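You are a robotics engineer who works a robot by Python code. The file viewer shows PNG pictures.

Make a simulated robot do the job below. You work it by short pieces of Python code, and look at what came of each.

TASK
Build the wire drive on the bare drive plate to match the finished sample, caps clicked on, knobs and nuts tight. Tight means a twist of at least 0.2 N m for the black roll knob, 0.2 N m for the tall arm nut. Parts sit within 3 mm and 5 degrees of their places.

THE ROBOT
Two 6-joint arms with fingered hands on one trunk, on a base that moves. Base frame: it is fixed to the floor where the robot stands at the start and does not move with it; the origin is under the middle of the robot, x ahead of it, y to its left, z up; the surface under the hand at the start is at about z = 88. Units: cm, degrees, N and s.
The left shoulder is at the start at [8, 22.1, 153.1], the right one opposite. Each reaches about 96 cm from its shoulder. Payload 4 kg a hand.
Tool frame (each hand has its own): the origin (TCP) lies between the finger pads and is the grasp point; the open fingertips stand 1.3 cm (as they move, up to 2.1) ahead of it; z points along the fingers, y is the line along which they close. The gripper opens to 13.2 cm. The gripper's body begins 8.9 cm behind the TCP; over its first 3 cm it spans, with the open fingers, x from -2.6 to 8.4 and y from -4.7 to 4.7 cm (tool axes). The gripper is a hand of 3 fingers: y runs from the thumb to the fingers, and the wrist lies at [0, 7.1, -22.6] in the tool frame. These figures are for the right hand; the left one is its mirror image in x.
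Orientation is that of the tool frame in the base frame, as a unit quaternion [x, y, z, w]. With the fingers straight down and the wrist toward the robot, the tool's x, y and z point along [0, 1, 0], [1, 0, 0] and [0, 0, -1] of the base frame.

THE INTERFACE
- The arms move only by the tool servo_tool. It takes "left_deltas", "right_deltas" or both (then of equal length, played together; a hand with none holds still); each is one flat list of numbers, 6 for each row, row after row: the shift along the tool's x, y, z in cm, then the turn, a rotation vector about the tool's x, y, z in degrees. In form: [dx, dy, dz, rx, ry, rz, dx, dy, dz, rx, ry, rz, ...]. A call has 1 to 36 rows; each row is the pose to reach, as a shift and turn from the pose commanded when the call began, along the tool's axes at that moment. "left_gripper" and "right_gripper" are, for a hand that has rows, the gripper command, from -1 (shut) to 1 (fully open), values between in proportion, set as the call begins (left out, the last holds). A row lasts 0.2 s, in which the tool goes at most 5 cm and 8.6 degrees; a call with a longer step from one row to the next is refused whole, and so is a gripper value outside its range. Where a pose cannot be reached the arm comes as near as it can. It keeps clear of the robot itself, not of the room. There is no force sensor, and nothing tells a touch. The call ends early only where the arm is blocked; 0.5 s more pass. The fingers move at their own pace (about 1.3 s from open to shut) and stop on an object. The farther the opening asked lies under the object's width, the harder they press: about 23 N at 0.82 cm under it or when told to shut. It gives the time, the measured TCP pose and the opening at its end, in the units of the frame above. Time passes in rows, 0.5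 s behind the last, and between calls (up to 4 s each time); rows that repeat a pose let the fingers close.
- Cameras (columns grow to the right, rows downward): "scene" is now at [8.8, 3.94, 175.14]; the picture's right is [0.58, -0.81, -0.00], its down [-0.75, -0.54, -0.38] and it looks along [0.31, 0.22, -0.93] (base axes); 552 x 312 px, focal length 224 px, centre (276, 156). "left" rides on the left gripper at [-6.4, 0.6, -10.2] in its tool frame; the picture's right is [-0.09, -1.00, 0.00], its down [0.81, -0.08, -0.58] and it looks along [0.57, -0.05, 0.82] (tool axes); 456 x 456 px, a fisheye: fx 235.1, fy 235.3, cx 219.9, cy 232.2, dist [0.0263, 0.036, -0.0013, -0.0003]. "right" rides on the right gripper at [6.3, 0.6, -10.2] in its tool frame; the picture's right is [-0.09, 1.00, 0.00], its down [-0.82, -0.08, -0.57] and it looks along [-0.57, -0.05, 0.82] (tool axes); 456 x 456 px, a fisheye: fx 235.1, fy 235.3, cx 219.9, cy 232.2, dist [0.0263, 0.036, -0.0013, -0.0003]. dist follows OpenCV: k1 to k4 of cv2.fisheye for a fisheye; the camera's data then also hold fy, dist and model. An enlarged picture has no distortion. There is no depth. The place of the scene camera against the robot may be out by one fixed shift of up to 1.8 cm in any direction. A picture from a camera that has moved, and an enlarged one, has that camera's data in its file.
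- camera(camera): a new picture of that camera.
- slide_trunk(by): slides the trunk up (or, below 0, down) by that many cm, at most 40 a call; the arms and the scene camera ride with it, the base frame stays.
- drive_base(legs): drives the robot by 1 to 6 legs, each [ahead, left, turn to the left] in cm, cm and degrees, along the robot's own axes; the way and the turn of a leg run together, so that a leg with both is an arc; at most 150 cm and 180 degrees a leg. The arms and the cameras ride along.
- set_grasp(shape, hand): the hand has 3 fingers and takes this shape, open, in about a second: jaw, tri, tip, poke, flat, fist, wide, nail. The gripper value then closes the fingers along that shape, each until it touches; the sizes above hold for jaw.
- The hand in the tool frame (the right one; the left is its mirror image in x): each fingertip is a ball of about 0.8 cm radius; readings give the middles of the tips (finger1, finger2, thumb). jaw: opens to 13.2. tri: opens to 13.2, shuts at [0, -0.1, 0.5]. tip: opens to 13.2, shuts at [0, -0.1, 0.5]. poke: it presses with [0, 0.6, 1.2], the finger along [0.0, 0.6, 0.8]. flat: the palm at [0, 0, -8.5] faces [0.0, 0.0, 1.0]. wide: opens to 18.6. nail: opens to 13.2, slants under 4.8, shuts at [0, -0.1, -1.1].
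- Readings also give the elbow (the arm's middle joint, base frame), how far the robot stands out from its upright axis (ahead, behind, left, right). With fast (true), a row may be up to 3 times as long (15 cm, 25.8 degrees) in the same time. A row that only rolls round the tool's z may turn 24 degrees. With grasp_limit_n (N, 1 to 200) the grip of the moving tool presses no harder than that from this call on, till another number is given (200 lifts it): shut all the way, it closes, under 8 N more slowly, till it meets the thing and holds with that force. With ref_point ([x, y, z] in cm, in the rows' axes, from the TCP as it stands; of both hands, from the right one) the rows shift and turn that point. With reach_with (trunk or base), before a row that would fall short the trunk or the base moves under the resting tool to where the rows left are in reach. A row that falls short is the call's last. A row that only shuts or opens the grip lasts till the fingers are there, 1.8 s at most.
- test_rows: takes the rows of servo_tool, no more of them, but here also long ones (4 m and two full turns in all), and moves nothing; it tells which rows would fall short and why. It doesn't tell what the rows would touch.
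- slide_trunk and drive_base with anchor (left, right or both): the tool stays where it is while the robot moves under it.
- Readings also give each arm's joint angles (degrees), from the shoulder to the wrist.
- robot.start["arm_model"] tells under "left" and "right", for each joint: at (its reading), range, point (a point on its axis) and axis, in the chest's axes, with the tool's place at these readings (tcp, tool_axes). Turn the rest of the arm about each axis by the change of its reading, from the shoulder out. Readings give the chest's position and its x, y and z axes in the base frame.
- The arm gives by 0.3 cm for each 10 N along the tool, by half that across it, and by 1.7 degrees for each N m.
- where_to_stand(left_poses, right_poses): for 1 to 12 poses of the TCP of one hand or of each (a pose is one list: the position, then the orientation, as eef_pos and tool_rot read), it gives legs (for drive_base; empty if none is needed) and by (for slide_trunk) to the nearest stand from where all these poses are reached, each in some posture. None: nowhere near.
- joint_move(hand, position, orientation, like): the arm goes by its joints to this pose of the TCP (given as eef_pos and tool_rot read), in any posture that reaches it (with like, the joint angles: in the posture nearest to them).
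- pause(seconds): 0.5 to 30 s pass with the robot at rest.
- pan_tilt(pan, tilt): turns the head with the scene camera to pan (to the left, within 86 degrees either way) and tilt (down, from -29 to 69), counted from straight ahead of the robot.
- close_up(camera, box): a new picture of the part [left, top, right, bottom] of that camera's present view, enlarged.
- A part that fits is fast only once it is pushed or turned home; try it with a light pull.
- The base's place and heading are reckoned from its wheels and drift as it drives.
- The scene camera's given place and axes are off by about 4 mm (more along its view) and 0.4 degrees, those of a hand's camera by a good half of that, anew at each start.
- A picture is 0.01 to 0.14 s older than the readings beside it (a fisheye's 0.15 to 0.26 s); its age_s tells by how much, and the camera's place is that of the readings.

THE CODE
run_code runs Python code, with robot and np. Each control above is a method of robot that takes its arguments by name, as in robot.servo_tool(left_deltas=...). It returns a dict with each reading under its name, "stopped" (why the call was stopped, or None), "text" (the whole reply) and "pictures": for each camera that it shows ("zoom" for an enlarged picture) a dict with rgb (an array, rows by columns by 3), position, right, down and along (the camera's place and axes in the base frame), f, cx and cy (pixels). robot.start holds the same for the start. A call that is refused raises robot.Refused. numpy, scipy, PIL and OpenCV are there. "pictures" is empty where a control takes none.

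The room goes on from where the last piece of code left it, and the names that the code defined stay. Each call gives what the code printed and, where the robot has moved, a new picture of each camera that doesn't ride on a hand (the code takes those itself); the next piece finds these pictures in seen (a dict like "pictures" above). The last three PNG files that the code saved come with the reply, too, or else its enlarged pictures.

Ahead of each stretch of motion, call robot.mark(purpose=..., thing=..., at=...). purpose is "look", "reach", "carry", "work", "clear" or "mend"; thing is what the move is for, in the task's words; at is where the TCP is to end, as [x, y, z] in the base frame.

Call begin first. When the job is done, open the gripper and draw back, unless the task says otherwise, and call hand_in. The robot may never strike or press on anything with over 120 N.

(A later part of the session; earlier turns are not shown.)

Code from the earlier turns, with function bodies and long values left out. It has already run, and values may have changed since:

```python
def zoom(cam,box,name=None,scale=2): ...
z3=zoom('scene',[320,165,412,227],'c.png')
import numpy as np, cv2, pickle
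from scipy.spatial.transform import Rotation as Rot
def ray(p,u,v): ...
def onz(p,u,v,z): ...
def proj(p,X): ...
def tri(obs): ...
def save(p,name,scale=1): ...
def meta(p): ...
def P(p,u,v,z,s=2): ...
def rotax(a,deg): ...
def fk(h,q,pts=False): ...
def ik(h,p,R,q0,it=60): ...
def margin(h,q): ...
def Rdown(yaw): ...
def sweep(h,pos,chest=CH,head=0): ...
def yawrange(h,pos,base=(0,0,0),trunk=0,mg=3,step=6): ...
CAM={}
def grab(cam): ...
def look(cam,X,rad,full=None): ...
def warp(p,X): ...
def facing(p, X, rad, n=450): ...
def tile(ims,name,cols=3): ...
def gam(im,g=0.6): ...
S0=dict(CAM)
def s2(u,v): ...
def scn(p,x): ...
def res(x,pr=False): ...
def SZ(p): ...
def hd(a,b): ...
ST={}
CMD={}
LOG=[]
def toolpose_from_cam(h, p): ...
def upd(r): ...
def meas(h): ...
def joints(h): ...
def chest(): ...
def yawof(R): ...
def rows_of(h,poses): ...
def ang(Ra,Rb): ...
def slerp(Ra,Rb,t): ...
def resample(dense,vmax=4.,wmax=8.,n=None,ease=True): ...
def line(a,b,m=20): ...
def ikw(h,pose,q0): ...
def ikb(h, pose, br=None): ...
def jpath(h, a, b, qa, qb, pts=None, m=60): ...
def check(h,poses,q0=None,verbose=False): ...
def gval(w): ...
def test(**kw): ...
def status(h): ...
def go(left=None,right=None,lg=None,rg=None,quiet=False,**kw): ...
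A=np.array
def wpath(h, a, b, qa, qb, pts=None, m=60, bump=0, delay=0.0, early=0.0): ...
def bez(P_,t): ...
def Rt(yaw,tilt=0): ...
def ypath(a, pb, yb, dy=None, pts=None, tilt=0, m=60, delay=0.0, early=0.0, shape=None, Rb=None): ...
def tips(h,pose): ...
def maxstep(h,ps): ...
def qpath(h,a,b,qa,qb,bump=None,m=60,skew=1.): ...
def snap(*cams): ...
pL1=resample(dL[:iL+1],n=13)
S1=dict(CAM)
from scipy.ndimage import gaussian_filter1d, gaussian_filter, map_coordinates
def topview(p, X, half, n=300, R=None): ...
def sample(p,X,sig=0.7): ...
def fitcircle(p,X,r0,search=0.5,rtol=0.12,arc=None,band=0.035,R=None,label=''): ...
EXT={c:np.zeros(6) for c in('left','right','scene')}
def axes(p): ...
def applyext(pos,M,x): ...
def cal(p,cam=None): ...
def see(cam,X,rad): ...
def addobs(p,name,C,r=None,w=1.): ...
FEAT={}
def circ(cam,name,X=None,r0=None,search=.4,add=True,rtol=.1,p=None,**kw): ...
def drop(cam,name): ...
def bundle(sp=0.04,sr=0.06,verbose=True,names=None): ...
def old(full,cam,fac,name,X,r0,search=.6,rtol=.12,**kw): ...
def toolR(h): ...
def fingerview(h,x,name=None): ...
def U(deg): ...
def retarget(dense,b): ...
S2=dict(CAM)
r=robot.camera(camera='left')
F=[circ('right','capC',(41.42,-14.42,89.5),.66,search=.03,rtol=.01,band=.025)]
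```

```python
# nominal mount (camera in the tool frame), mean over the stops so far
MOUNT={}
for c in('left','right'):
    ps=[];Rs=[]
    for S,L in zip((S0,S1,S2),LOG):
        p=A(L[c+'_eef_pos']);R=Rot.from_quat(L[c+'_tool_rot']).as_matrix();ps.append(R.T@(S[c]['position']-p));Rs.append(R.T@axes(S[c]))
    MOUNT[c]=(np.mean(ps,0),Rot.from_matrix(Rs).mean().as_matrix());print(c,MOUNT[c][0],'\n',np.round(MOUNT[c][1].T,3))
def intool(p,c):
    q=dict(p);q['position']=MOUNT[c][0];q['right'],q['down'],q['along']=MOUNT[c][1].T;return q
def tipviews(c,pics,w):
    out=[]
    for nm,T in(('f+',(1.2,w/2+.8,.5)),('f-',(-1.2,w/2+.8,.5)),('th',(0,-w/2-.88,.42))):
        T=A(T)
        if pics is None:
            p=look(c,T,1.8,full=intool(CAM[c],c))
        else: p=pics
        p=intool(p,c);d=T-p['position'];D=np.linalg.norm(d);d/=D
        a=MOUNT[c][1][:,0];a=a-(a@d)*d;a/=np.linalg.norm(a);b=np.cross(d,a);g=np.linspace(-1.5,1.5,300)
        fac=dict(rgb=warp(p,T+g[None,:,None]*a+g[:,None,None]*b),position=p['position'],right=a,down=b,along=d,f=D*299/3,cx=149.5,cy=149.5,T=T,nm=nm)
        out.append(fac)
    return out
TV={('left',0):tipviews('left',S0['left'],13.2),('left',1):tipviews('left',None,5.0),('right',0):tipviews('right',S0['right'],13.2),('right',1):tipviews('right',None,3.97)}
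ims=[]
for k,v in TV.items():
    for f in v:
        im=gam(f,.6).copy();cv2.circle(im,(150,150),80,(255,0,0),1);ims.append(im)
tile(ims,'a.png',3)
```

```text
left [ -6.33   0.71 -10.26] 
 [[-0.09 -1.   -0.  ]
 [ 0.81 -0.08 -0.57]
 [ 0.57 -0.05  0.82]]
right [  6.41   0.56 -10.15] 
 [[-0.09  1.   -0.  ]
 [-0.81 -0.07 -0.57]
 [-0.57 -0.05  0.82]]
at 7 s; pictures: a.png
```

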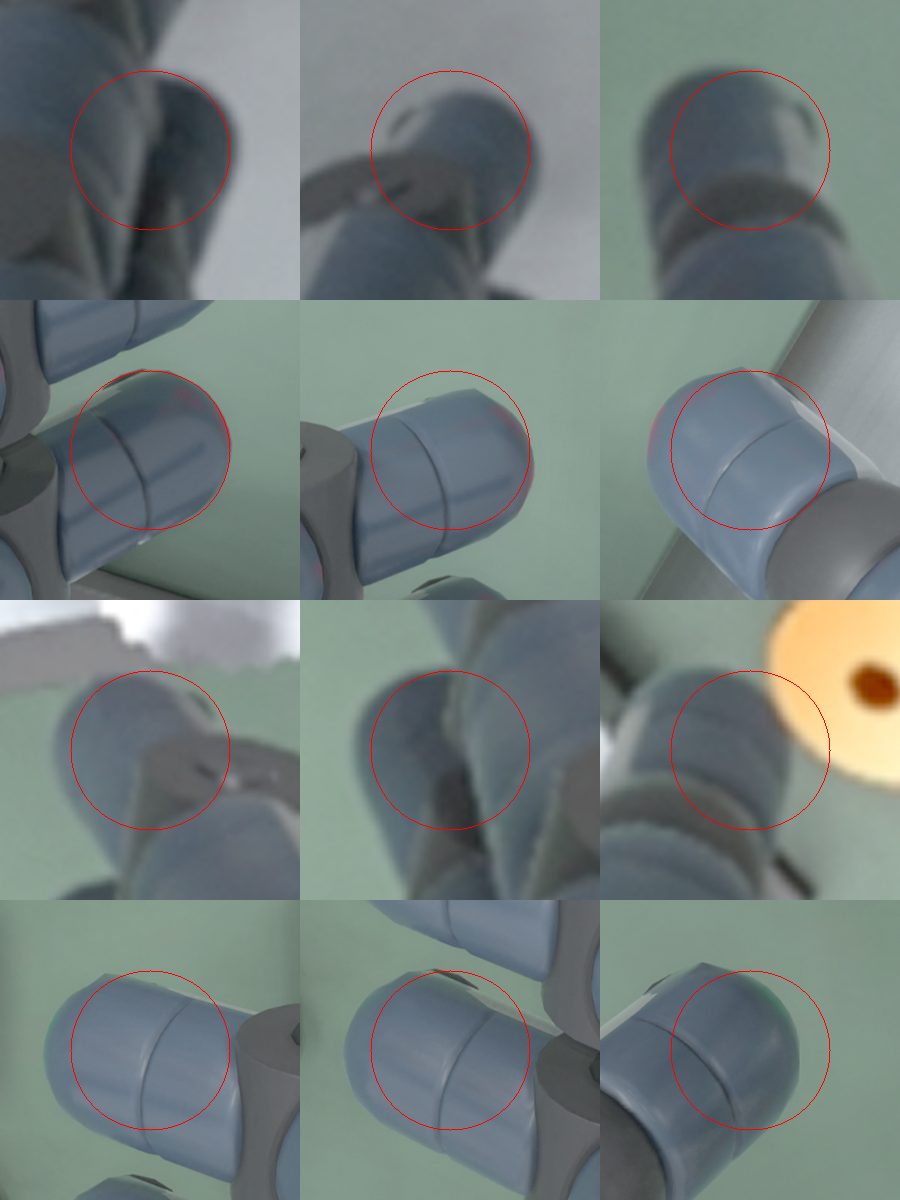

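```python
TIPOB=[]
for k,uvs in {('left',0):[(154,157),(156,172),(124,150)],('left',1):[(146,152),(150,168),(132,150)],('right',0):[(137,152),(139,152),(106,148)],('right',1):[(128,152),(128,148),(115,146)]}.items():
    for f,uv in zip(TV[k],uvs): TIPOB.append((k[0],MOUNT[k[0]][1].T@ray(f,*uv),f['T']))
lib9=open('lib9.py').read()
lib9=lib9.replace("np.tile(np.r_[[.2]*3,[np.radians(.25)]*3],2)","np.tile(np.r_[.2,.2,.35,[np.radians(.25)]*3],2)")
lib9=lib9.replace("(Pn[:,3]-rad0)/1.]","(Pn[:,3]-rad0)/1.,tipres(x)]")
lib9=lib9.replace("NOISE={}\n","""if 'NOISE' not in globals(): NOISE={}
def tipres(x):
    out=[]
    for c,d,T in TIPOB:
        pos,M=applyext(*MOUNT[c],x[:6] if c=='left' else x[6:12]);v=M.T@(T-pos);out.append((v-d*np.linalg.norm(v))/.08)
    return np.concatenate(out)
""")
lib9+='''
def camtool(c): return applyext(*MOUNT[c],EXT[c])
'''
open('lib9.py','w').write(lib9);exec(lib9)
drop('right','capC')
s=bundle(sp=.06,sr=.06,verbose=2)
# bottom edge of the gear's bore gives its thickness
p=see('left',FEAT['gearB'][:3],1.3);f=fitcircle(p,FEAT['gearB'][:3],.43,.2,.05)
for z in (1.0,):
    C=f['C']-A([0,0,z]);fac=facing(p,f['C'],1.0);im=gam(fac).copy();t=np.linspace(0,6.28,40)
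    for Cc in(C,f['C']):
        for u,v in proj(fac,Cc+f['r']*np.stack([np.cos(t),np.sin(t),0*t],1)): cv2.circle(im,(int(u),int(v)),1,(255,0,0),-1)
ims=[im,facing(see('left',FEAT['armA_h1'][:3],5),FEAT['armA_h1'][:3],4.5),facing(see('right',(36.2,-17.1,90),3),(36.2,-17.1,90),2.5)]
tile(ims,'a.png')
```

```text
cost 21.9 obs 31
left [ 0.096 -0.09  -0.408] [-0.168 -0.066 -0.117] sd [0.046 0.045 0.057] [0.133 0.122 0.101]
right [ 0.252 -0.046  0.296] [-0.006  0.186  0.037] sd [0.051 0.051 0.063] [0.186 0.15  0.106]
scene [ 0.525  0.998 -0.535] [-0.031  0.027 -0.122] sd [0.46  0.387 0.201] [0.218 0.265 0.132]
   left [ 48.31  42.06 106.9 ] [-0.002  0.06  -0.049] [0.001 0.018 0.048]
   left [ 53.57  32.22 108.26] [ 0.08  -0.017  0.048] [-0.002 -0.024 -0.014]
   left [ 55.12  42.47 104.38] [-0.083 -0.057  0.059] [-0.034  0.011 -0.037]
   right [ 44.82  -8.58 106.6 ] [-0.032  0.012 -0.031] [0.005 0.008 0.022]
   right [ 59.97  10.57 108.77] [ 0.039  0.007 -0.024] [-0.004 -0.01  -0.019]
   scene [  8.56   3.82 175.16] [ 0.    -0.    -0.003] [-0.001  0.002  0.001]
   scene [  8.65   3.88 175.15] [-0.002 -0.003  0.004] [-0.001 -0.002  0.001]
   armA_h1 [59.487 38.006 88.952  0.347] sd [0.051 0.043 0.079] res [0.001 0.006 0.003 0.003]
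   armA_h2 [61.061 35.937 88.939  0.444] sd [0.052 0.042 0.079] res [0.006 0.008 0.    0.005]
   gearB [48.177 36.301 88.966  0.428] sd [0.049 0.047 0.074] res [0.003 0.015 0.001 0.004]
   gearA [49.174 25.449 88.957  0.433] sd [0.044 0.049 0.063] res [0.003 0.004 0.003 0.001]
   knobA [54.732 10.458 89.99   0.429] sd [0.046 0.047 0.063] res [0.006 0.018 0.006 0.008 0.006]
   nutA [52.532 18.148 90.968  0.431] sd [0.047 0.049 0.06 ] res [0.003 0.004 0.001 0.004 0.005]
   orangeA [48.757 -0.27  89.381  1.963] sd [0.054 0.057 0.071] res [0.003 0.    0.017]
   pinion [57.021  4.216 90.013  0.517] sd [0.049 0.049 0.065] res [0.004 0.006]
at 7 s; pictures: a.png
```

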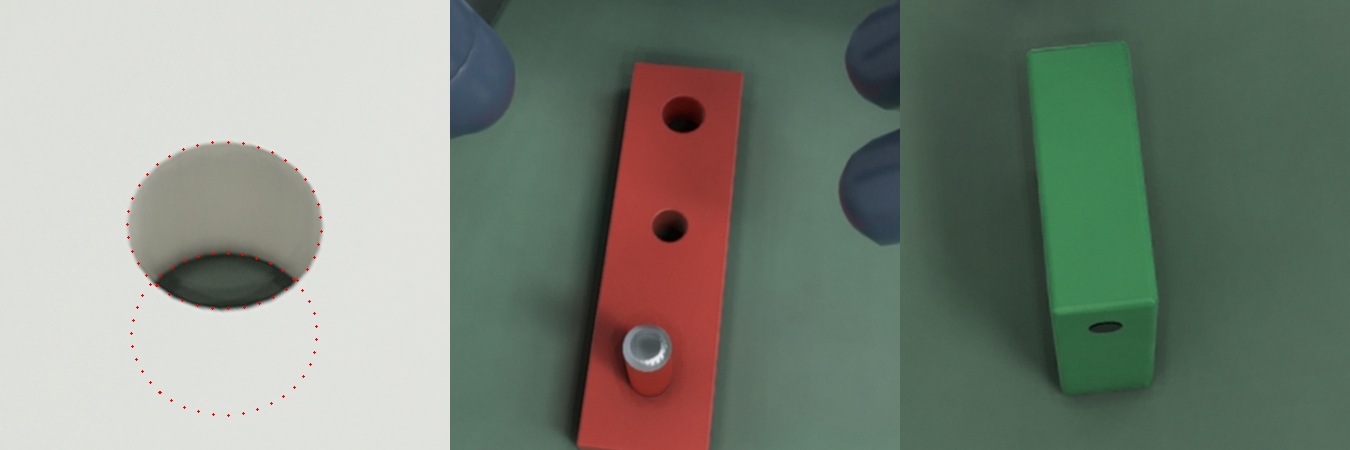

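```python
lib10=r'''
def ckey(cam,full=None):
    p=full or CAM[cam];return (cam,)+tuple(np.round(p['position'],2))
def cal(p,cam=None):
    cam=cam or p['cam'];q={k:v for k,v in p.items()}
    if 'raw' not in q: q['raw']=(np.array(p['position'],float),axes(p))
    pos,M=applyext(*q['raw'],EXT[cam]);q['cam']=cam
    N=NOISE.get((cam,)+tuple(np.round(q['raw'][0],2)),np.zeros(6))
    q['position']=pos+N[:3];q['right'],q['down'],q['along']=(Rot.from_rotvec(N[3:]).as_matrix()@M).T
    return q
def truepose(h,full=None):
    c=cal(full or CAM[h],h);pm,Mm=camtool(h);R=axes(c)@Mm.T
    return c['position']-R@pm,R
OFF={h:(np.zeros(3),np.eye(3)) for h in('left','right')}
def setoff(h):
    p,R=truepose(h);OFF[h]=(p-CMD[h][0],R@CMD[h][1].T)
    print(h,'true-cmd',np.round(OFF[h][0],3),np.round(np.degrees(Rot.from_matrix(OFF[h][1]).as_rotvec()),2))
def tocmd(h,pose): return (np.asarray(pose[0],float)-OFF[h][0],OFF[h][1].T@pose[1])
def U(deg): return np.array([np.cos(np.radians(deg)),np.sin(np.radians(deg)),0])
Z=np.array([0,0,1.])
'''
open('lib10.py','w').write(lib10);exec(lib10)
print(truepose('left',S1['left'])[0]-pL1[-1][0],truepose('left',S0['left'])[0]-A(LOG[0]['left_eef_pos']))
setoff('left');setoff('right')
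h1=FEAT['armA_h1'][:3];h2=FEAT['armA_h2'][:3];thA=hd(h2,h1)
Rv=np.stack([U(thA),U(thA+90),Z],1)
p=see('left',h1,5.5);im,topx,tow=topview(p,h1,5,1000,Rv);im=gam(im,.7).copy()
for k in range(-4,5):
    cv2.line(im,(500+100*k,0),(500+100*k,1000),(255,255,0),1);cv2.line(im,(0,500+100*k),(1000,500+100*k),(255,255,0),1)
save(im[300:700],'a.png')
PA=p
```

```text
[ 0.06 -0.11  0.06] [ 0.1  -0.05  0.02]
left true-cmd [ 0.02 -0.1   0.16] [ 0.11  0.06 -0.03]
right true-cmd [-0.13 -0.05  0.11] [-0.22 -0.16  0.13]
at 7 s; pictures: a.png
```

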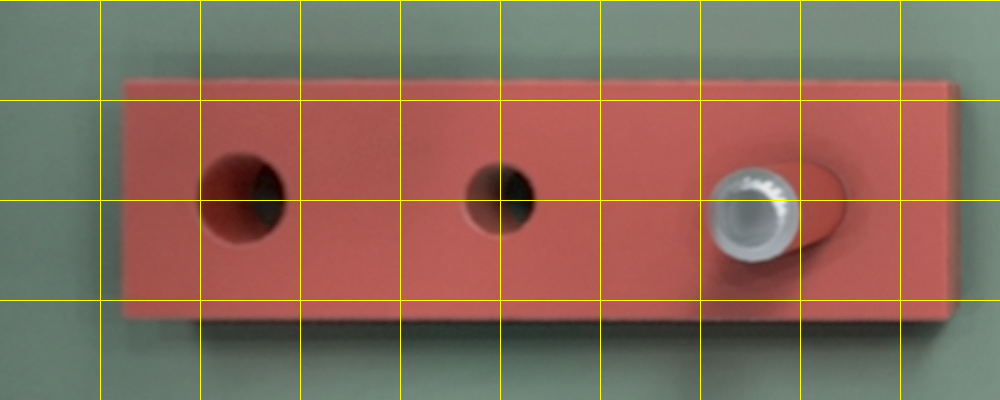

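```python
TZ=87.96
g=tocmd('left',(A([h1[0],h1[1],TZ+1.36])+0.05*U(thA+90),Rdown(thA+90+0.2)))
robot.mark(purpose='reach',thing='red arm',at=list(np.round(g[0],1)))
ps=resample(line(CMD['left'],g),vmax=1.5)
r=go(left=ps,lg=gval(3.4));print(ST['left_fingertips'])
r=go(left=[g],lg=-1);print(ST['left_fingertips'])
```

```text
left t 9.0 pos [59.51 38.   89.49] yaw 217.4 err [ 0.08 -0.08  0.33] rot err [ 0.22  0.   -0.06] w 3.42 q [14, 15, 0, 72, -19, -51, -149] chest z 153.15
[[-1.11, 2.5, 0.53], [1.13, 2.53, 0.48], [0.02, -2.59, 0.4]]
left t 9.8 pos [59.66 37.83 89.54] yaw 217.4 err [ 0.23 -0.25  0.38] rot err [ 0.27 -0.15 -0.06] w 1.85 q [14, 15, 0, 72, -19, -50, -149] chest z 153.14
[[-1.21, 1.91, 0.62], [1.19, 1.83, 0.62], [0.02, -1.99, 0.54]]
at 10 s; pictures: scene
```

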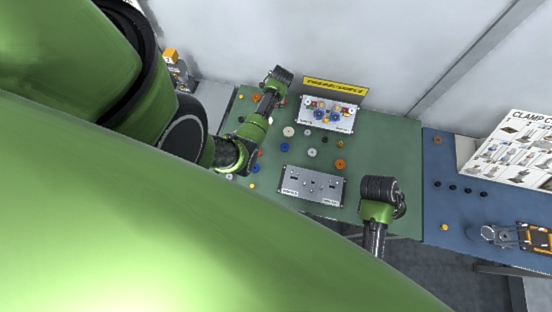

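```python
snap('left');S3=dict(CAM)
F=[circ('left',n,search=.3,rtol=.05) for n in('gearB','orangeB')]
FEAT['orangeB'][2]=89.37
F+=[circ('left',n,search=.3,rtol=.05,add=False) for n in('armA_h1','armA_h2')]
setoff('left')
tile([f['im'] for f in F],'a.png',4)
tile([CAM['left'],see('left',h1,4)],'b.png')
```

```text
left gearB [48.21 36.33 88.97] r 0.437 q 1.00
left orangeB [55.11 47.79 89.4 ] r 1.980 q 0.68
left armA_h1 [59.59 38.04 88.95] r 0.357 q 0.90
left armA_h2 [61.18 35.96 88.94] r 0.452 q 0.84
left true-cmd [ 0.17 -0.08  0.4 ] [ 0.33 -0.17 -0.18]
at 10 s; pictures: a.png, b.png
```

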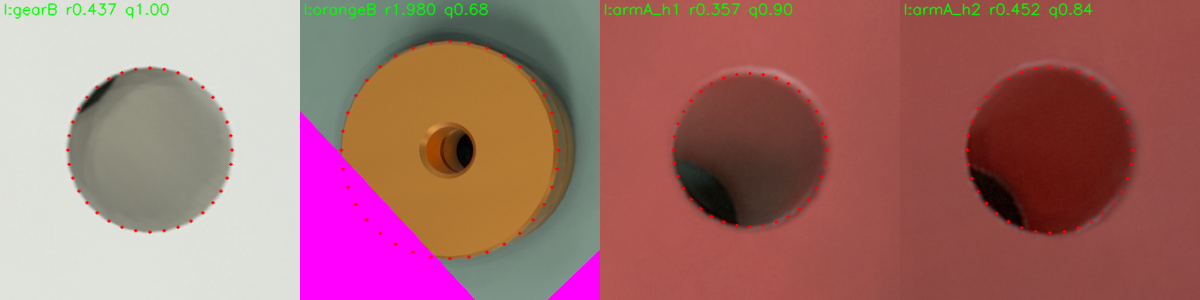

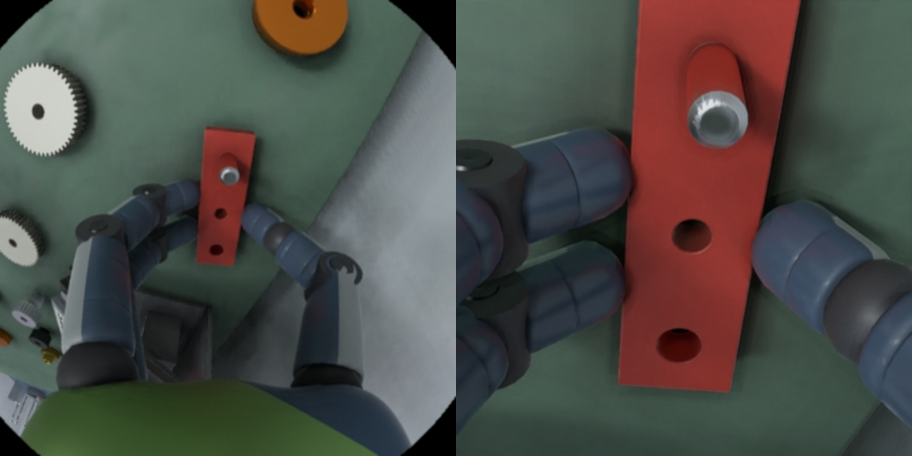

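```python
lib11=r'''
import time
def rays_cam(p,u,v):
    if p.get('model')=='fisheye':
        x=(u-p['cx'])/p['f'];y=(v-p['cy'])/p['fy'];rd=np.hypot(x,y);k=p['dist'];th=rd.copy()
        for _ in range(6):
            t2=th*th;th-=(th*(1+t2*(k[0]+t2*(k[1]+t2*(k[2]+t2*k[3]))))-rd)/(1+t2*(3*k[0]+t2*(5*k[1]+t2*(7*k[2]+9*t2*k[3]))))
        s=np.sin(th)/np.maximum(rd,1e-9);return np.stack([x*s,y*s,np.cos(th)],-1)
    return np.stack([(u-p['cx'])/p['f'],(v-p['cy'])/p['f'],np.ones_like(u)],-1)
_RC={}
def hires(cam,S=4,box=None,step=None):
    # a sharp mosaic of the present view, in the camera's own model
    p=grab(cam);H,W=p['rgb'].shape[:2]
    q={k:v for k,v in p.items()};q['f']=p['f']*S;q['fy']=p.get('fy',p['f'])*S;q['cx']=(p['cx']+.5)*S-.5;q['cy']=(p['cy']+.5)*S-.5
    big=cv2.resize(p['rgb'],None,fx=S,fy=S,interpolation=cv2.INTER_CUBIC)
    if (cam,S) not in _RC:
        v,u=np.mgrid[0:H*S,0:W*S].astype(np.float32);_RC[cam,S]=rays_cam(q,u,v).astype(np.float32)
    D=_RC[cam,S];box=box or [0,0,456,380];step=step or 76
    for y in range(box[1],box[3],step):
        for x in range(box[0],box[2],step):
            x1=min(W,x+step);y1=min(H,y+step)
            z=robot.close_up(camera=cam,box=[max(0,x-9),max(0,y-9),min(W,x1+9),min(H,y1+9)])['pictures']['zoom']
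            d=D[y*S:y1*S,x*S:x1*S];w=d@axes(p).T.astype(np.float32);uv=proj(z,w+z['position']).astype(np.float32)
            h_,w_=z['rgb'].shape[:2];ok=(uv[...,0]>0)&(uv[...,0]<w_-1)&(uv[...,1]>0)&(uv[...,1]<h_-1)&(d[...,2]>.15)
            t=cv2.remap(z['rgb'],uv[...,0],uv[...,1],cv2.INTER_CUBIC)
            big[y*S:y1*S,x*S:x1*S][ok]=t[ok]
    q['rgb']=big;q['cam']=cam;q['raw']=(np.array(p['position'],float),axes(p))
    return q
'''
open('lib11.py','w').write(lib11);exec(lib11)
t=time.time();HR2=hires('right');print(time.time()-t)
HL3=hires('left');print(time.time()-t)
save(HR2['rgb'][400:1400,900:1824],'a.png')
HS3=hires('scene',S=6,box=[270,155,360,215],step=45)
save(HS3['rgb'][155*6:215*6,270*6:360*6],'b.png',2)
```

```text
45.60132026672363
88.78469681739807
at 10 s; pictures: a.png, b.png
```

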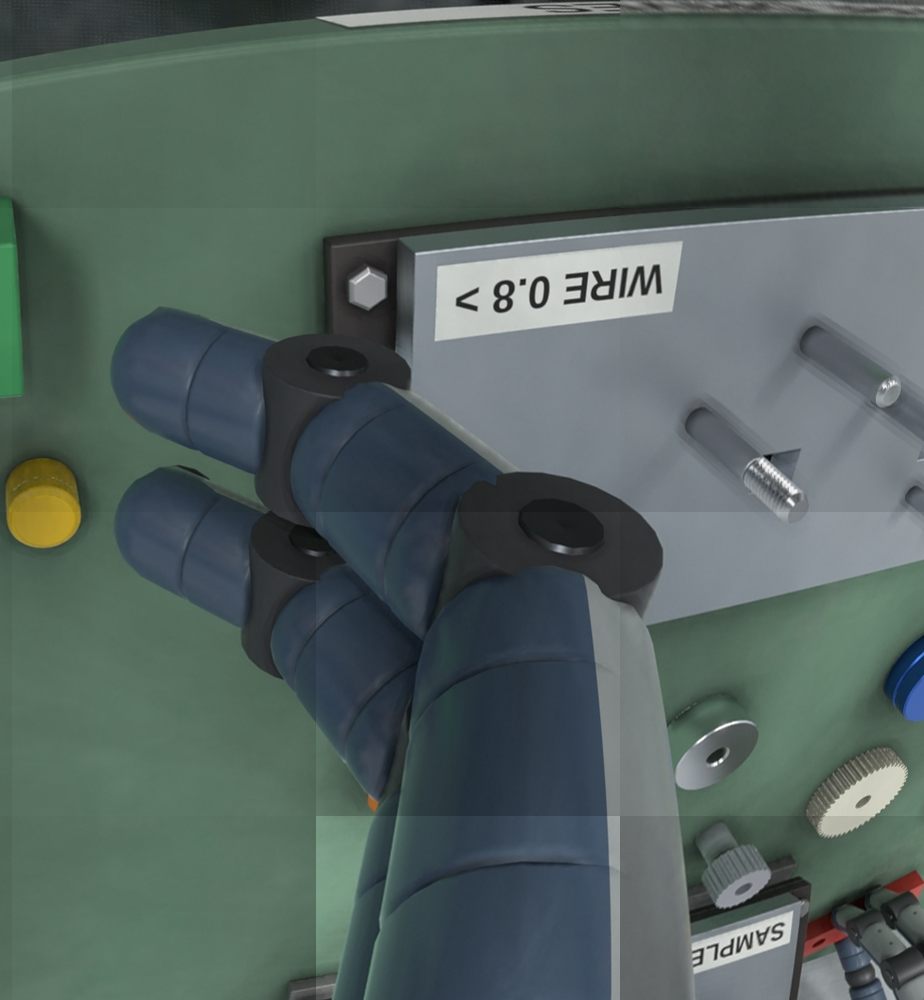

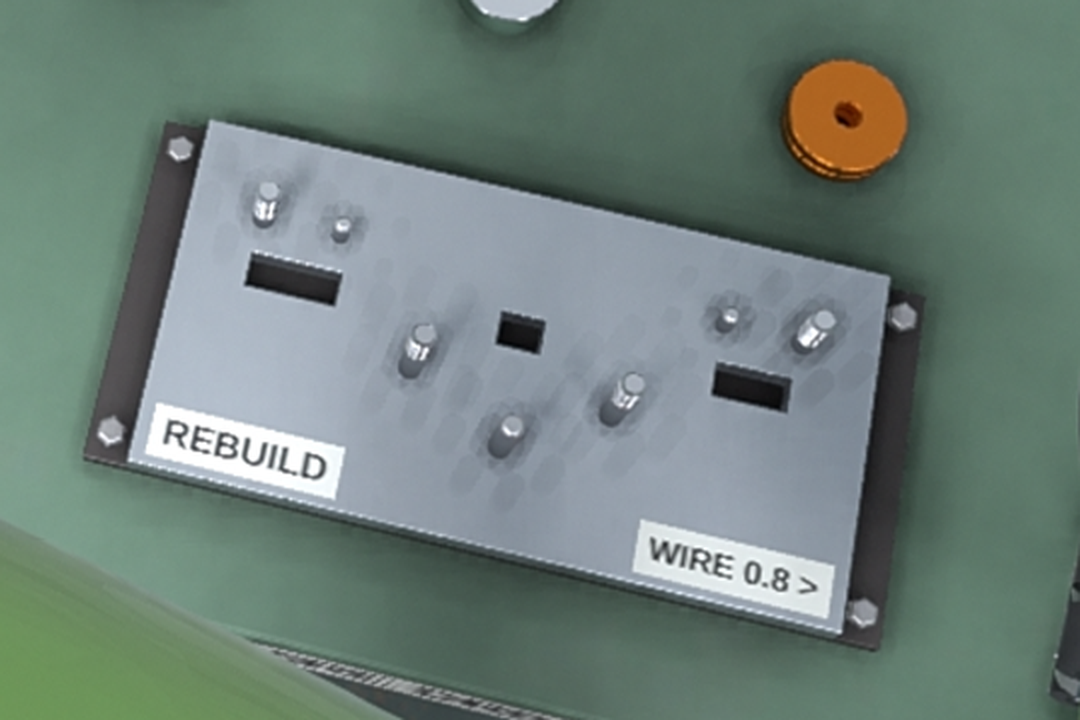

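```python
lib11=open('lib11.py').read()
lib11=lib11.replace("big[y*S:y1*S,x*S:x1*S][ok]=t[ok]","""B=big[y*S:y1*S,x*S:x1*S];m=ok&(t.max(-1)<245)&(B.max(-1)<245)&(B.max(-1)>12)
            if m.sum()>100: t=np.clip(t*(B[m].mean(0)/t[m].mean(0)),0,255).astype(np.uint8)
            B[ok]=t[ok]""").replace("box=box or [0,0,456,380];step=step or 76","box=box or [0,0,456,342];step=step or 114")
open('lib11.py','w').write(lib11);exec(lib11)
hs=cal(HS3)
def SP(u,v,z=89.75): return onz(hs,(u+.5)/2-.5+270*6,(v+.5)/2-.5+155*6,z)
c4=[SP(129,461),SP(841,634),SP(890,276),SP(210,121)]
th=(hd(c4[0],c4[1])+hd(c4[3],c4[2]))/2;print(th,hd(c4[0],c4[3]),hd(c4[1],c4[2]))
O=np.mean([SP(497,344),SP(540,353),SP(546,320),SP(502,311)],0);print(O)
RP=np.stack([U(th),U(th+90),Z],1)
def toP(X): return RP.T@(A(X)-O)
print([toP(c) for c in c4])
for n,uvs in dict(slotC=[(497,344),(540,353),(546,320),(502,311)],slotL=[(244,284),(336,306),(343,271),(253,251)],slotR=[(711,395),(787,413),(792,379),(716,362)],
   labL=[(145,454),(334,499),(345,447),(157,403)],labR=[(632,571),(829,618),(837,566),(641,519)],
   base=[(264,216),(340,235),(410,367),(500,447),(611,414),(725,325),(805,343)]).items():
    print(n,np.round([toP(SP(*uv))[:2] for uv in uvs],2).tolist())
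# plate height from the right camera
hr=cal(HR2)
print(tri([(hs,(841.5)/2-.5+270*6,634.5/2-.5+155*6),(hr,415+900,250+400)]),tri([(hs,632.5/2-.5+270*6,571.5/2-.5+155*6),(hr,682+900,241+400)]))
print(tri([(hs,632.5/2-.5+270*6,383.5/2-.5+155*6),(hr,796+900,511+400)]),tri([(hs,512.5/2-.5+270*6,425.5/2-.5+155*6),(hr,889+900,393+400)]))
```

```text
291.8649929273981 21.9825839918071 21.8110553419435
[35.75  4.73 89.75]
[array([-11.49,  -7.22,   0.  ]), array([11.48, -7.25,  0.  ]), array([11.49,  4.77,  0.  ]), array([-11.51,   4.74,   0.  ])]
slotC [[-0.7, -0.59], [0.72, -0.55], [0.72, 0.59], [-0.74, 0.55]]
slotL [[-9.17, -0.57], [-6.07, -0.58], [-6.09, 0.65], [-9.12, 0.61]]
slotR [[6.35, -0.61], [8.83, -0.62], [8.83, 0.54], [6.35, 0.51]]
labL [[-11.04, -6.87], [-4.84, -6.85], [-4.84, -5.12], [-11.04, -5.15]]
labR [[4.79, -6.86], [11.04, -6.84], [11.07, -5.16], [4.8, -5.15]]
base [[-9.03, 1.89], [-6.43, 1.84], [-3.31, -2.02], [0.01, -3.93], [3.31, -2.01], [6.45, 1.82], [9.08, 1.84]]
(array([33.25, -8.58, 90.04]), array([0.04, 0.04])) (array([31.18, -2.25, 89.93]), array([0.06, 0.06]))
(array([35.08,  0.97, 93.8 ]), array([0.03, 0.03])) (array([32.13,  3.3 , 92.65]), array([0.03, 0.03]))
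at 10 s; pictures: none, as the robot has not moved
```

```python
lib12=r'''
def skeleton(h,pose,q=None):
    q=ikb(h,pose) if q is None else q
    p,R,PP,AX=fk(h,q,True);PP=PP+chest();p,R=pose
    sx=-1 if h=='left' else 1
    T=lambda *v:p+R@np.array(v,float)
    return [(PP[1],PP[3],6.),(PP[3],PP[4],6.),(PP[4],PP[5],4.5),(PP[5],PP[6],5.),(PP[6],T(0,0,-12),4.8),(T(0,5,-4),T(0,-5,-4),2.5),(T(0,0,-10),T(0,0,0),2.5),(T(sx*3,0,-14),T(sx*7,.6,-11),2.2),(T(-sx*5,2,-17),T(-sx*5,2,-14),2.)]
def segd(a,b,c,d):
    t=np.linspace(0,1,12)[:,None];P1=a+(b-a)*t;P2=c+(d-c)*t
    return np.linalg.norm(P1[:,None]-P2[None],axis=-1).min()
def armgap(pl,pr):
    A_=skeleton('left',pl);B_=skeleton('right',pr)
    return min((round(segd(a[0],a[1],b[0],b[1])-a[2]-b[2],1),i,j) for i,a in enumerate(A_) for j,b in enumerate(B_))
'''
open('lib12.py','w').write(lib12);exec(lib12)
O=np.mean([SP(497,344,89.95),SP(540,353,89.95),SP(546,320,89.95),SP(502,311,89.95)],0);print(O)
def PW(a,b,z=0): return O+RP@A([a,b,z])
tgt=(PW(6.43,1.85,1.5),Rdown(201.86))
print(tgt[0],ikb('left',tgt))
for pr in [CMD['right'],(A([36.2,-17.1,90]),Rdown(106)),(A([38,-22,98]),Rdown(120)),(A([39,-24,98]),Rdown(150)),(A([40,-22,98]),Rdown(170))]:
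    print(pr[0],armgap(tgt,pr),ikb('right',pr))
d=ypath(CMD['left'],tgt[0]+A([0,0,3]),201.86,pts=[CMD['left'][0]+A([0,0,8]),A([48,36,99]),A([40,10,99])])
ps=resample(d);print(len(ps),check('left',ps)[0]);test(left=ps)
```

```text
[35.68  4.72 89.95]
[39.79 -0.56 91.45] [ -44.79   -3.63    0.     98.25  -36.79  -78.98 -111.2 ]
[ 36.2 -17.1  97. ] (np.float64(-0.9), 3, 3) [ -24.1   -13.68    0.    117.02  -41.32 -105.49  -92.7 ]
[ 36.2 -17.1  90. ] (np.float64(-2.7), 3, 3) [-24.11 -13.93   0.   105.55 -39.82 -96.58 -84.94]
[ 38 -22  98] (np.float64(4.3), 3, 3) [ -13.22  -15.96    0.    120.59  -38.01  -90.93 -112.24]
[ 39 -24  98] (np.float64(8.5), 3, 3) [  -3.83  -19.57    0.    123.39  -22.34  -70.56 -145.08]
[ 40 -22  98] (np.float64(7.4), 8, 8) [  -3.11  -19.34    0.    123.22   -9.29  -65.09 -165.98]
15 14.264756566522408
left hand would fall short: row 15 (row 15: the arm would meet the other arm; short by 1.0 cm and 0.0 degrees; the last pose is in reach with the trunk moved by 5.0 cm; with reach_with the robot looks for a place from which the rows are in reach)
left fingertips at the last pose, as now bent (base frame): [[37.6, -0.3, 94.0], [38.5, -2.5, 94.0], [41.7, 0.1, 94.1]]
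at 10 s; pictures: scene
```

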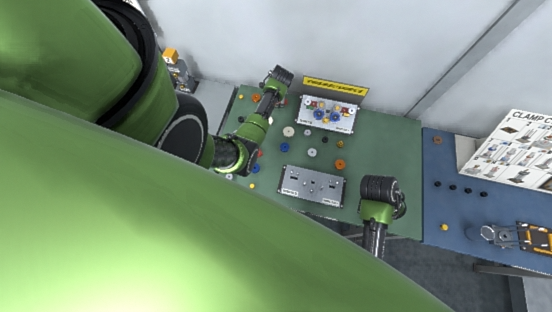

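```python
lib13=r'''
def seg(a,b,step=.15,trim=.08):
    a=np.asarray(a,float);b=np.asarray(b,float);L=np.linalg.norm(b-a);n=step if isinstance(step,int) else max(2,int(L/step))
    t=np.linspace(trim/L,1-trim/L,n)[:,None];return a+(b-a)*t,np.tile((b-a)/L,(n,1))
def cat(l): return np.concatenate([x[0] for x in l]),np.concatenate([x[1] for x in l])
def xf(m,p,R): return m[0]@R.T+p,m[1]@R.T
def circm(c,r,n=48,a0=0,a1=360):
    t=np.radians(np.linspace(a0,a1,n,endpoint=False)+(a1-a0)/n/2);z=0*t
    return np.asarray(c,float)+r*np.stack([np.cos(t),np.sin(t),z],1),np.stack([-np.sin(t),np.cos(t),z],1)
def azim(c,cam): d=np.asarray(cam)-c;return np.degrees(np.arctan2(d[1],d[0]))
def silh(c,r,z0,z1,cam,n=10):
    c=np.array([c[0],c[1],0.]);D=np.hypot(*(cam-c)[:2]);a=azim(c,cam);b=np.degrees(np.arccos(min(r/D,1)))
    return cat([seg(c+r*U(a+s*b)+Z*z0,c+r*U(a+s*b)+Z*z1,n,0) for s in(1,-1)])
def boxm(L,W,H,cam,n=10,vis=None,bottom=True):
    # origin at the middle of the top face
    C=np.array([[L/2,W/2,0],[-L/2,W/2,0],[-L/2,-W/2,0],[L/2,-W/2,0]]);N=np.array([[0,1,0],[-1,0,0],[0,-1,0],[1,0,0]])
    if vis is None: vis=[N[i]@(cam-C[i])>.3 for i in range(4)]
    l=[seg(C[i],C[(i+1)%4],n) for i in range(4)]
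    for i in range(4):
        if vis[i] and bottom: l.append(seg(C[i]-Z*H,C[(i+1)%4]-Z*H,n))
        if vis[i] or vis[i-1]: l.append(seg(C[i],C[i]-Z*H,n))
    return cat(l),vis
def findedges(v,X,T,band,thr=1.2):
    c=v['position'];d=X-c;D=np.linalg.norm(d,axis=1,keepdims=True);d=d/D
    n=np.cross(T,d);s=np.linalg.norm(n,axis=1,keepdims=True);n/=np.maximum(s,1e-6);t=np.cross(d,n)
    px=D/v['f'];K=int(np.ceil(band/np.median(px)*2))+6;o=np.arange(-K,K+1)*.5
    pts=X[:,None,None]+(o[None,:,None,None]*n[:,None,None]+np.arange(-2,3)[None,None,:,None]*1.2*t[:,None,None])*px[:,None,None]
    I,ok=sample(v,pts);I=I.mean(2);ok=ok.all((1,2))
    g=np.sqrt((gaussian_filter1d(I,1.6,axis=1,order=1,mode='nearest')**2).sum(-1))*2
    g[:,:3]=0;g[:,-3:]=0
    sc=np.sqrt(g)*np.exp(-.5*(o[None]*px/(band*.9))**2);pk=(g>=np.roll(g,1,1))&(g>=np.roll(g,-1,1));pk[:,:4]=False;pk[:,-4:]=False
    j=(sc*pk).argmax(1);i=np.arange(len(X));j=np.clip(j,1,len(o)-2)
    a,b,cc=g[i,j-1],g[i,j],g[i,j+1];off=o[j]+.5*np.clip(.5*(a-cc)/np.minimum(a-2*b+cc,-1e-6),-1,1)
    E=X+n*(off[:,None]*px);w=np.clip(b/4,0,1)*(b>thr)*ok*pk[i,j]*(s[:,0]>.15)
    nn=np.cross(T,E-c);nn/=np.maximum(np.linalg.norm(nn,axis=1,keepdims=True),1e-9)
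    return nn,w,E
def fitmodel(fun,x0,views,prior,bands=(.2,.1,.05,.03),sig=.012,xp=None,masks=None):
    # fun(x,k) -> world edge samples (X,T) as seen in view k
    x=np.array(x0,float);xp=x.copy() if xp is None else np.array(xp,float);prior=np.asarray(prior,float);fr=prior>0
    for band in bands:
        Dt=[]
        for k,v in enumerate(views):
            X,T=fun(x,k);sc=max(1,np.median(np.linalg.norm(X-v['position'],axis=1))/v['f']/.02)
            nn,w,E=findedges(v,X,T,max(band,.025*sc))
            if masks is not None and masks[k] is not None: w=w*masks[k](X)
            Dt.append((nn,w/sc,E))
        def f(y):
            z=x.copy();z[fr]=y
            return np.concatenate([((fun(z,k)[0]-v['position'])*Dt[k][0]).sum(1)*Dt[k][1]/sig for k,v in enumerate(views)])
        y=x[fr].copy();fs=max(1.,band/4/sig)
        for it in range(8):
            r=f(y)
            if it in(0,4): J=np.stack([(f(y+1e-4*np.eye(len(y))[i])-r)/1e-4 for i in range(len(y))],1)
            W=.25/(1+(r/fs)**2)**(1 if it<3 else 1.5);Hs=J.T@(J*W[:,None])+np.diag(1/prior[fr]**2)
            y=y-np.linalg.solve(Hs,J.T@(W*r)+(y-xp[fr])/prior[fr]**2)
        x[fr]=y
    sd=np.zeros(len(x));sd[fr]=np.sqrt(np.diag(np.linalg.inv(Hs)))
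    info=[]
    for k,v in enumerate(views):
        X,T=fun(x,k);e=((X-v['position'])*Dt[k][0]).sum(1);info.append(dict(X=X,e=e,w=Dt[k][1],v=v))
    return x,sd,info
def show(inf,C=None,rad=None,n=700,g=.7):
    v=inf['v'];X=inf['X']
    if C is None: C=(X.max(0)+X.min(0))/2
    if rad is None: rad=np.linalg.norm(X-C,axis=1).max()*1.05+.2
    f=facing(v,C,rad,n);im=gam(f,g).copy();lim=.02*max(1,np.linalg.norm(C-v['position'])/v['f']/.02)
    for (u,w_),e,w in zip(proj(f,X),inf['e'],inf['w']):
        if abs(u)<5000 and abs(w_)<5000:
            cv2.circle(im,(int(round(u*8)),int(round(w_*8))),10,(0,0,255) if w==0 else (0,255,0) if abs(e)<lim else (255,0,0),-1,cv2.LINE_AA,3)
    return im
def Rz(d): return rotax([0,0,1],d)
def fitbox(views,x0,prior,**kw):
    # x: cx,cy,bottom z,heading,L,W,H
    x0=np.array(x0,float);vis=[boxm(*x0[4:7],Rz(x0[3]).T@(v['position']-x0[:3]-Z*x0[6]))[1] for v in views]
    return fitmodel(lambda x,k:xf(boxm(*x[4:7],None,12,vis[k])[0],x[:3]+Z*x[6],Rz(x[3])),x0,views,prior,**kw)
'''
open('lib13.py','w').write(lib13);exec(lib13)
grab('right')
vg=see('right',(36.2,-17.1,89.5),2.6);fg=facing(vg,A((36.2,-17.1,90)),2.5)
for H in (2.8,3.0,3.2): print(H,[onz(fg,*uv,87.97+H) for uv in[(129,52),(229,41),(257,297),(151,310)]])
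print([onz(fg,*uv,87.97) for uv in[(162,394),(252,385)]])
```

```text
2.8 [array([ 37.79, -15.82,  90.77]), array([ 38.08, -16.9 ,  90.77]), array([ 35.15, -17.58,  90.77]), array([ 34.86, -16.51,  90.77])]
3.0 [array([ 37.7 , -15.84,  90.97]), array([ 37.98, -16.91,  90.97]), array([ 35.08, -17.59,  90.97]), array([ 34.8 , -16.53,  90.97])]
3.2 [array([ 37.6 , -15.87,  91.17]), array([ 37.87, -16.92,  91.17]), array([ 35.02, -17.59,  91.17]), array([ 34.73, -16.54,  91.17])]
[array([ 34.71, -16.54,  87.97]), array([ 34.97, -17.6 ,  87.97])]
at 10 s; pictures: 203_zoom.png
```

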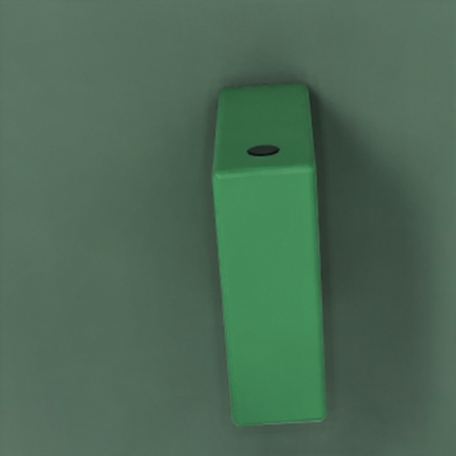

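```python
z3c=cal(dict(z3),'scene')
xg,sd,inf=fitbox([vg,z3c],[36.3,-16.73,87.97,14,3.0,1.1,3.2],[1,1,.01,10,.3,.2,.4])
print(np.round(xg,3),np.round(sd,3))
tile([show(i,n=600) for i in inf],'a.png')
```

```text
[ 35.83 -16.65  87.97  14.44   2.82   1.03   4.22] [0.02 0.01 0.01 0.25 0.02 0.01 0.06]
at 10 s; pictures: a.png
```

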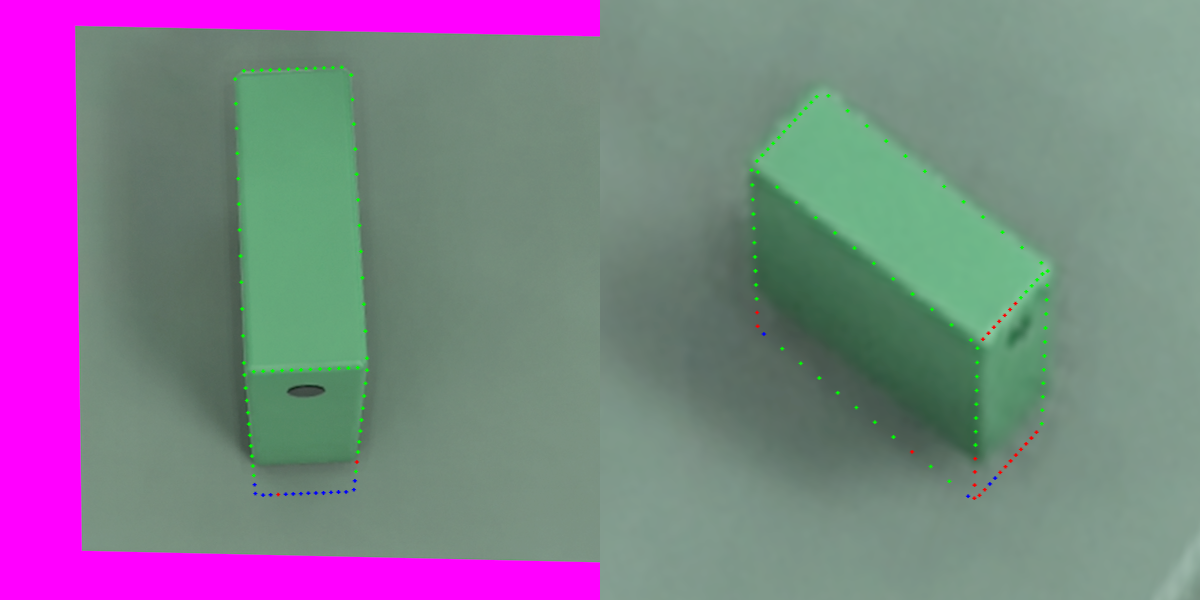

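```python
xg,sd,inf=fitbox([vg],[36.3,-16.73,87.97,14,3.0,1.1,3.3],[1,1,.01,10,.3,.2,.3],bands=(.08,.05,.03))
print(np.round(xg,3),np.round(sd,3))
xs,sd,inf2=fitbox([z3c],xg,[1,1,0,10,0,0,0]);print(np.round(xs,3))
tile([show(i,n=500) for i in inf+inf2],'a.png')
p,R=truepose('right');print(p,yawof(R))
for z in (91.5,): print(ikb('right',(A([36.3,-16.7,z]),Rdown(104.4))))
```

```text
[ 36.26 -16.64  87.97  14.52   2.99   1.15   3.24] [0.01 0.01 0.01 0.41 0.02 0.01 0.04]
[ 36.15 -16.92  87.97  14.05   2.99   1.15   3.24]
[ 36.01 -17.03  97.14] 106.02739544109478
[-24.68 -13.37   0.   107.58 -39.94 -99.96 -84.93]
at 10 s; pictures: a.png
```

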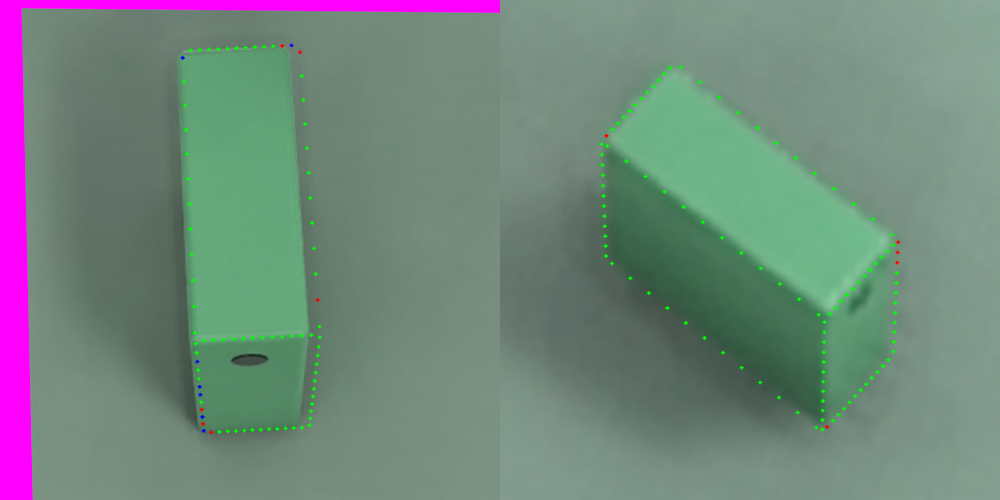

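```python
lib13=open('lib13.py').read().replace("thr=1.2","thr=2.").replace("sc=np.sqrt(g)*","sc=g**.8*").replace("np.clip(b/4,0,1)","np.clip(b/7,0,1)")
open('lib13.py','w').write(lib13);exec(lib13)
xg,sd,inf=fitbox([vg],[36.26,-16.58,87.97,14.5,3.0,1.03,3.24],[1,1,.01,10,.3,.2,.3],bands=(.08,.05,.03))
print(np.round(xg,3),np.round(sd,3))
tile([show(i,n=500) for i in inf],'a.png')
print(S2['right']['position'],HR2['position'],CAM['right']['position'],vg['raw'][0])
```

```text
[ 36.23 -16.57  87.97  14.44   2.99   1.1    3.25] [0.02 0.01 0.01 0.24 0.02 0.01 0.04]
[ 29.73 -18.35 107.25] [ 29.67 -18.24 107.27] [ 29.67 -18.24 107.27] [ 29.67 -18.24 107.27]
at 10 s; pictures: a.png
```

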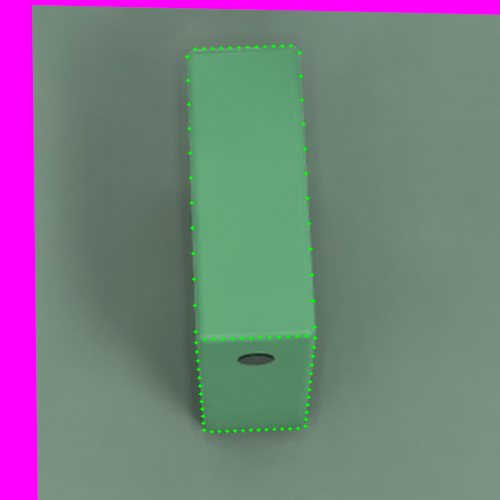

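```python
OFF['right']=(A([-.12,-.02,.12]),OFF['right'][1])
g=tocmd('right',(A([36.24,-16.63,91.36])+0.05*U(104.4),Rdown(104.4)))
robot.mark(purpose='reach',thing='green guide',at=list(np.round(g[0],1)))
r=go(right=resample(line(CMD['right'],g),vmax=1.8),rg=gval(2.3));print(ST['right_fingertips'])
r=go(right=[g],rg=-1);print(ST['right_fingertips'])
```

```text
right t 11.5 pos [ 36.24 -16.67  91.36] yaw 104.6 err [-0.11 -0.11  0.12] rot err [ 0.13 -0.24  0.32] w 2.15 q [-25, -14, 0, 108, -40, -99, -84] chest z 153.14
[[1.18, 1.92, 0.61], [-1.22, 1.99, 0.61], [0.05, -2.1, 0.35]]
right t 12.8 pos [ 36.23 -16.67  91.34] yaw 104.6 err [-0.12 -0.11  0.1 ] rot err [ 0.13 -0.24  0.32] w 0.72 q [-25, -14, 0, 108, -40, -99, -84] chest z 153.14
[[1.22, 1.15, 0.48], [-1.19, 1.12, 0.56], [0.01, -1.04, 0.26]]
at 13 s; pictures: scene
```

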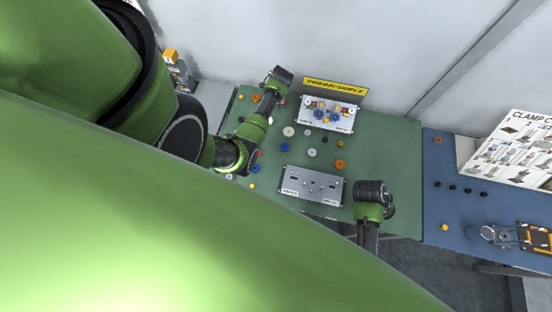

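```python
grab('right');setoff('right')
vg2=see('right',(36.24,-16.63,90.3),3.2)
x,sd,inf=fitbox([vg2],xg,[1,1,.1,5,0,0,0]);print(x,sd)
tile([CAM['right'],show(inf[0],rad=3,n=456)],'a.png')
```

```text
right true-cmd [-0.16  0.1   0.07] [ 0.12 -0.17  0.33]
[ 36.18 -16.49  88.08  16.98   2.99   1.1    3.25] [0.02 0.01 0.03 0.45 0.   0.   0.  ]
at 13 s; pictures: a.png
```

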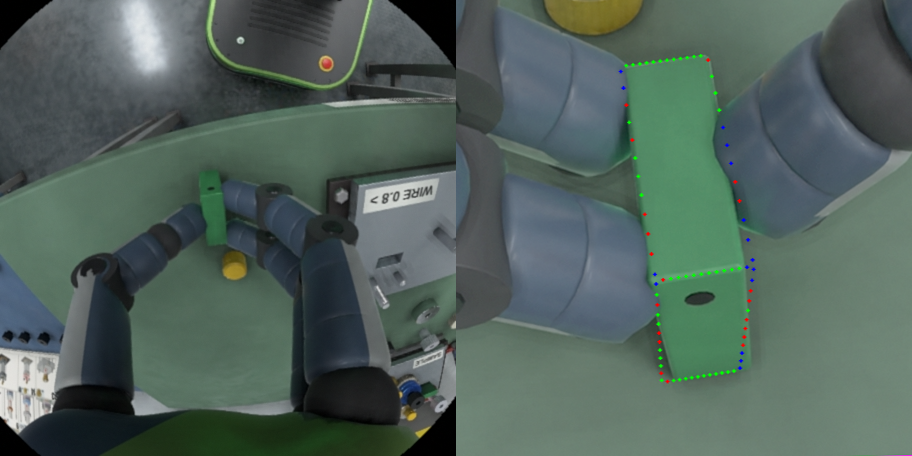

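```python
lib14=r'''
def toolview(v):
    # the same picture with its camera given in the tool frame turned to z up (frame H: x=-tool x, y=tool y, z=-tool z)
    q=dict(v);pm,Mm=camtool(v['cam']);q['position']=FH@pm;q['right'],q['down'],q['along']=(FH@Mm).T;return q
FH=np.diag([-1.,1,-1])
def pose6(x): return np.array(x[:3]),Rot.from_rotvec(np.radians([x[4],x[5],0])).as_matrix()@Rz(x[3])
def fitbox6(v,x0,dims,prior,mask=None,**kw):
    # x: middle of the top face, heading, two tilts
    p,R=pose6(x0);vis=boxm(*dims,R.T@(v['position']-p))[1];m=boxm(*dims,None,14,vis)[0]
    return fitmodel(lambda x,k:xf(m,*pose6(x)),x0,[v],prior,masks=[mask],**kw)
def handmask(h,v):
    # hides model points behind the fingers (frame H)
    T=np.array(ST[h+'_fingertips'])@FH;caps=[]
    for t in T:
        s=np.sign(t[1]);k=np.array([t[0],s*(4.6+.3*abs(t[1])),4.1]);caps+=[(t,t+(k-t)*.35,.95),(t+(k-t)*.35,k,1.2),(k,np.array([t[0],s*3.2,8.5]),1.3)]
    def f(X):
        ok=np.ones(len(X),bool);c=v['position'];d=X-c;D=np.linalg.norm(d,axis=1);d=d/D[:,None]
        for a,b,r in caps:
            for t in np.linspace(0,1,8):
                p=a+(b-a)*t-c;s=np.minimum(d@p,D);ok&=np.linalg.norm(p-d*s[:,None],axis=1)>r
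        return ok
    return f
def H2W(pose): return pose[0],pose[1]@FH
def seeH(h,X,rad):
    p,R=H2W(truepose(h));return toolview(see(h,p+R@np.asarray(X,float),rad))
'''
open('lib14.py','w').write(lib14);exec(lib14)
v=toolview(vg2);x,sd,inf=fitbox6(v,[0,0,-.1,0,0,0],(3.0,1.1,3.22),[.5,.5,.2,5,8,5],handmask('right',v));print(x,sd)
ims=[show(inf[0],rad=2.4,n=500)]
robot.mark(purpose='carry',thing='green guide',at=[40,-22,98])
d=ypath(CMD['right'],A([40,-22,98]),168,pts=[CMD['right'][0]+A([0,0,5])],delay=.15)
ps=resample(d);print(check('right',ps)[0],maxstep('right',ps))
r=go(right=ps);print(ST['right_fingertips'])
tile(ims,'a.png')
```

```text
[-0.01  0.02  0.01 -0.08 -5.15  0.32] [0.02 0.01 0.03 0.34 0.3  0.23]
8.71193931922923 (np.float64(1.51), np.float64(6.94))
right t 16.0 pos [ 39.75 -22.01  98.08] yaw 167.9 err [-0.25 -0.01  0.08] rot err [-0.11 -0.23 -0.09] w 0.69 q [-3, -20, 0, 124, -11, -64, -163] chest z 153.14
[[1.22, 1.15, 0.48], [-1.19, 1.12, 0.56], [0.01, -1.04, 0.26]]
at 16 s; pictures: scene, a.png
```

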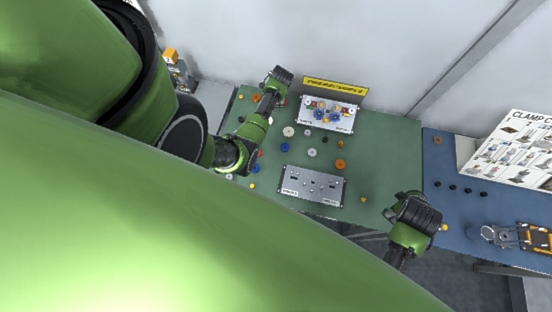

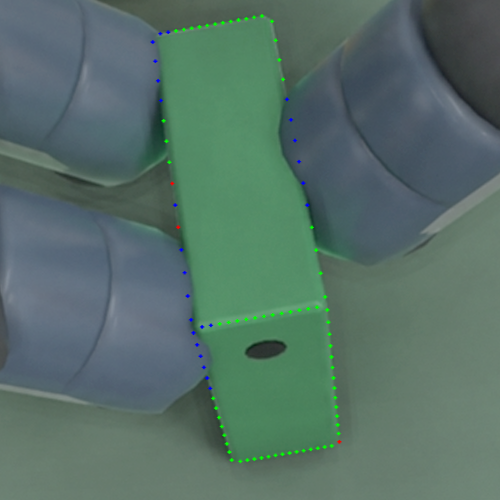

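```python
HR4=hires('right')
v=seeH('right',(0,0,-1),3);xG,sd,inf=fitbox6(v,x,(3.0,1.1,3.22),[.5,.5,.2,5,8,5],handmask('right',v));print(xG,sd)
tile([show(inf[0],rad=2.4,n=600)],'a.png');save(HR4,'b.png',.6)
```

```text
[ 0.07  0.05 -0.07  0.18 -5.73  1.37] [0.02 0.01 0.03 0.36 0.35 0.2 ]
at 16 s; pictures: a.png, b.png
```

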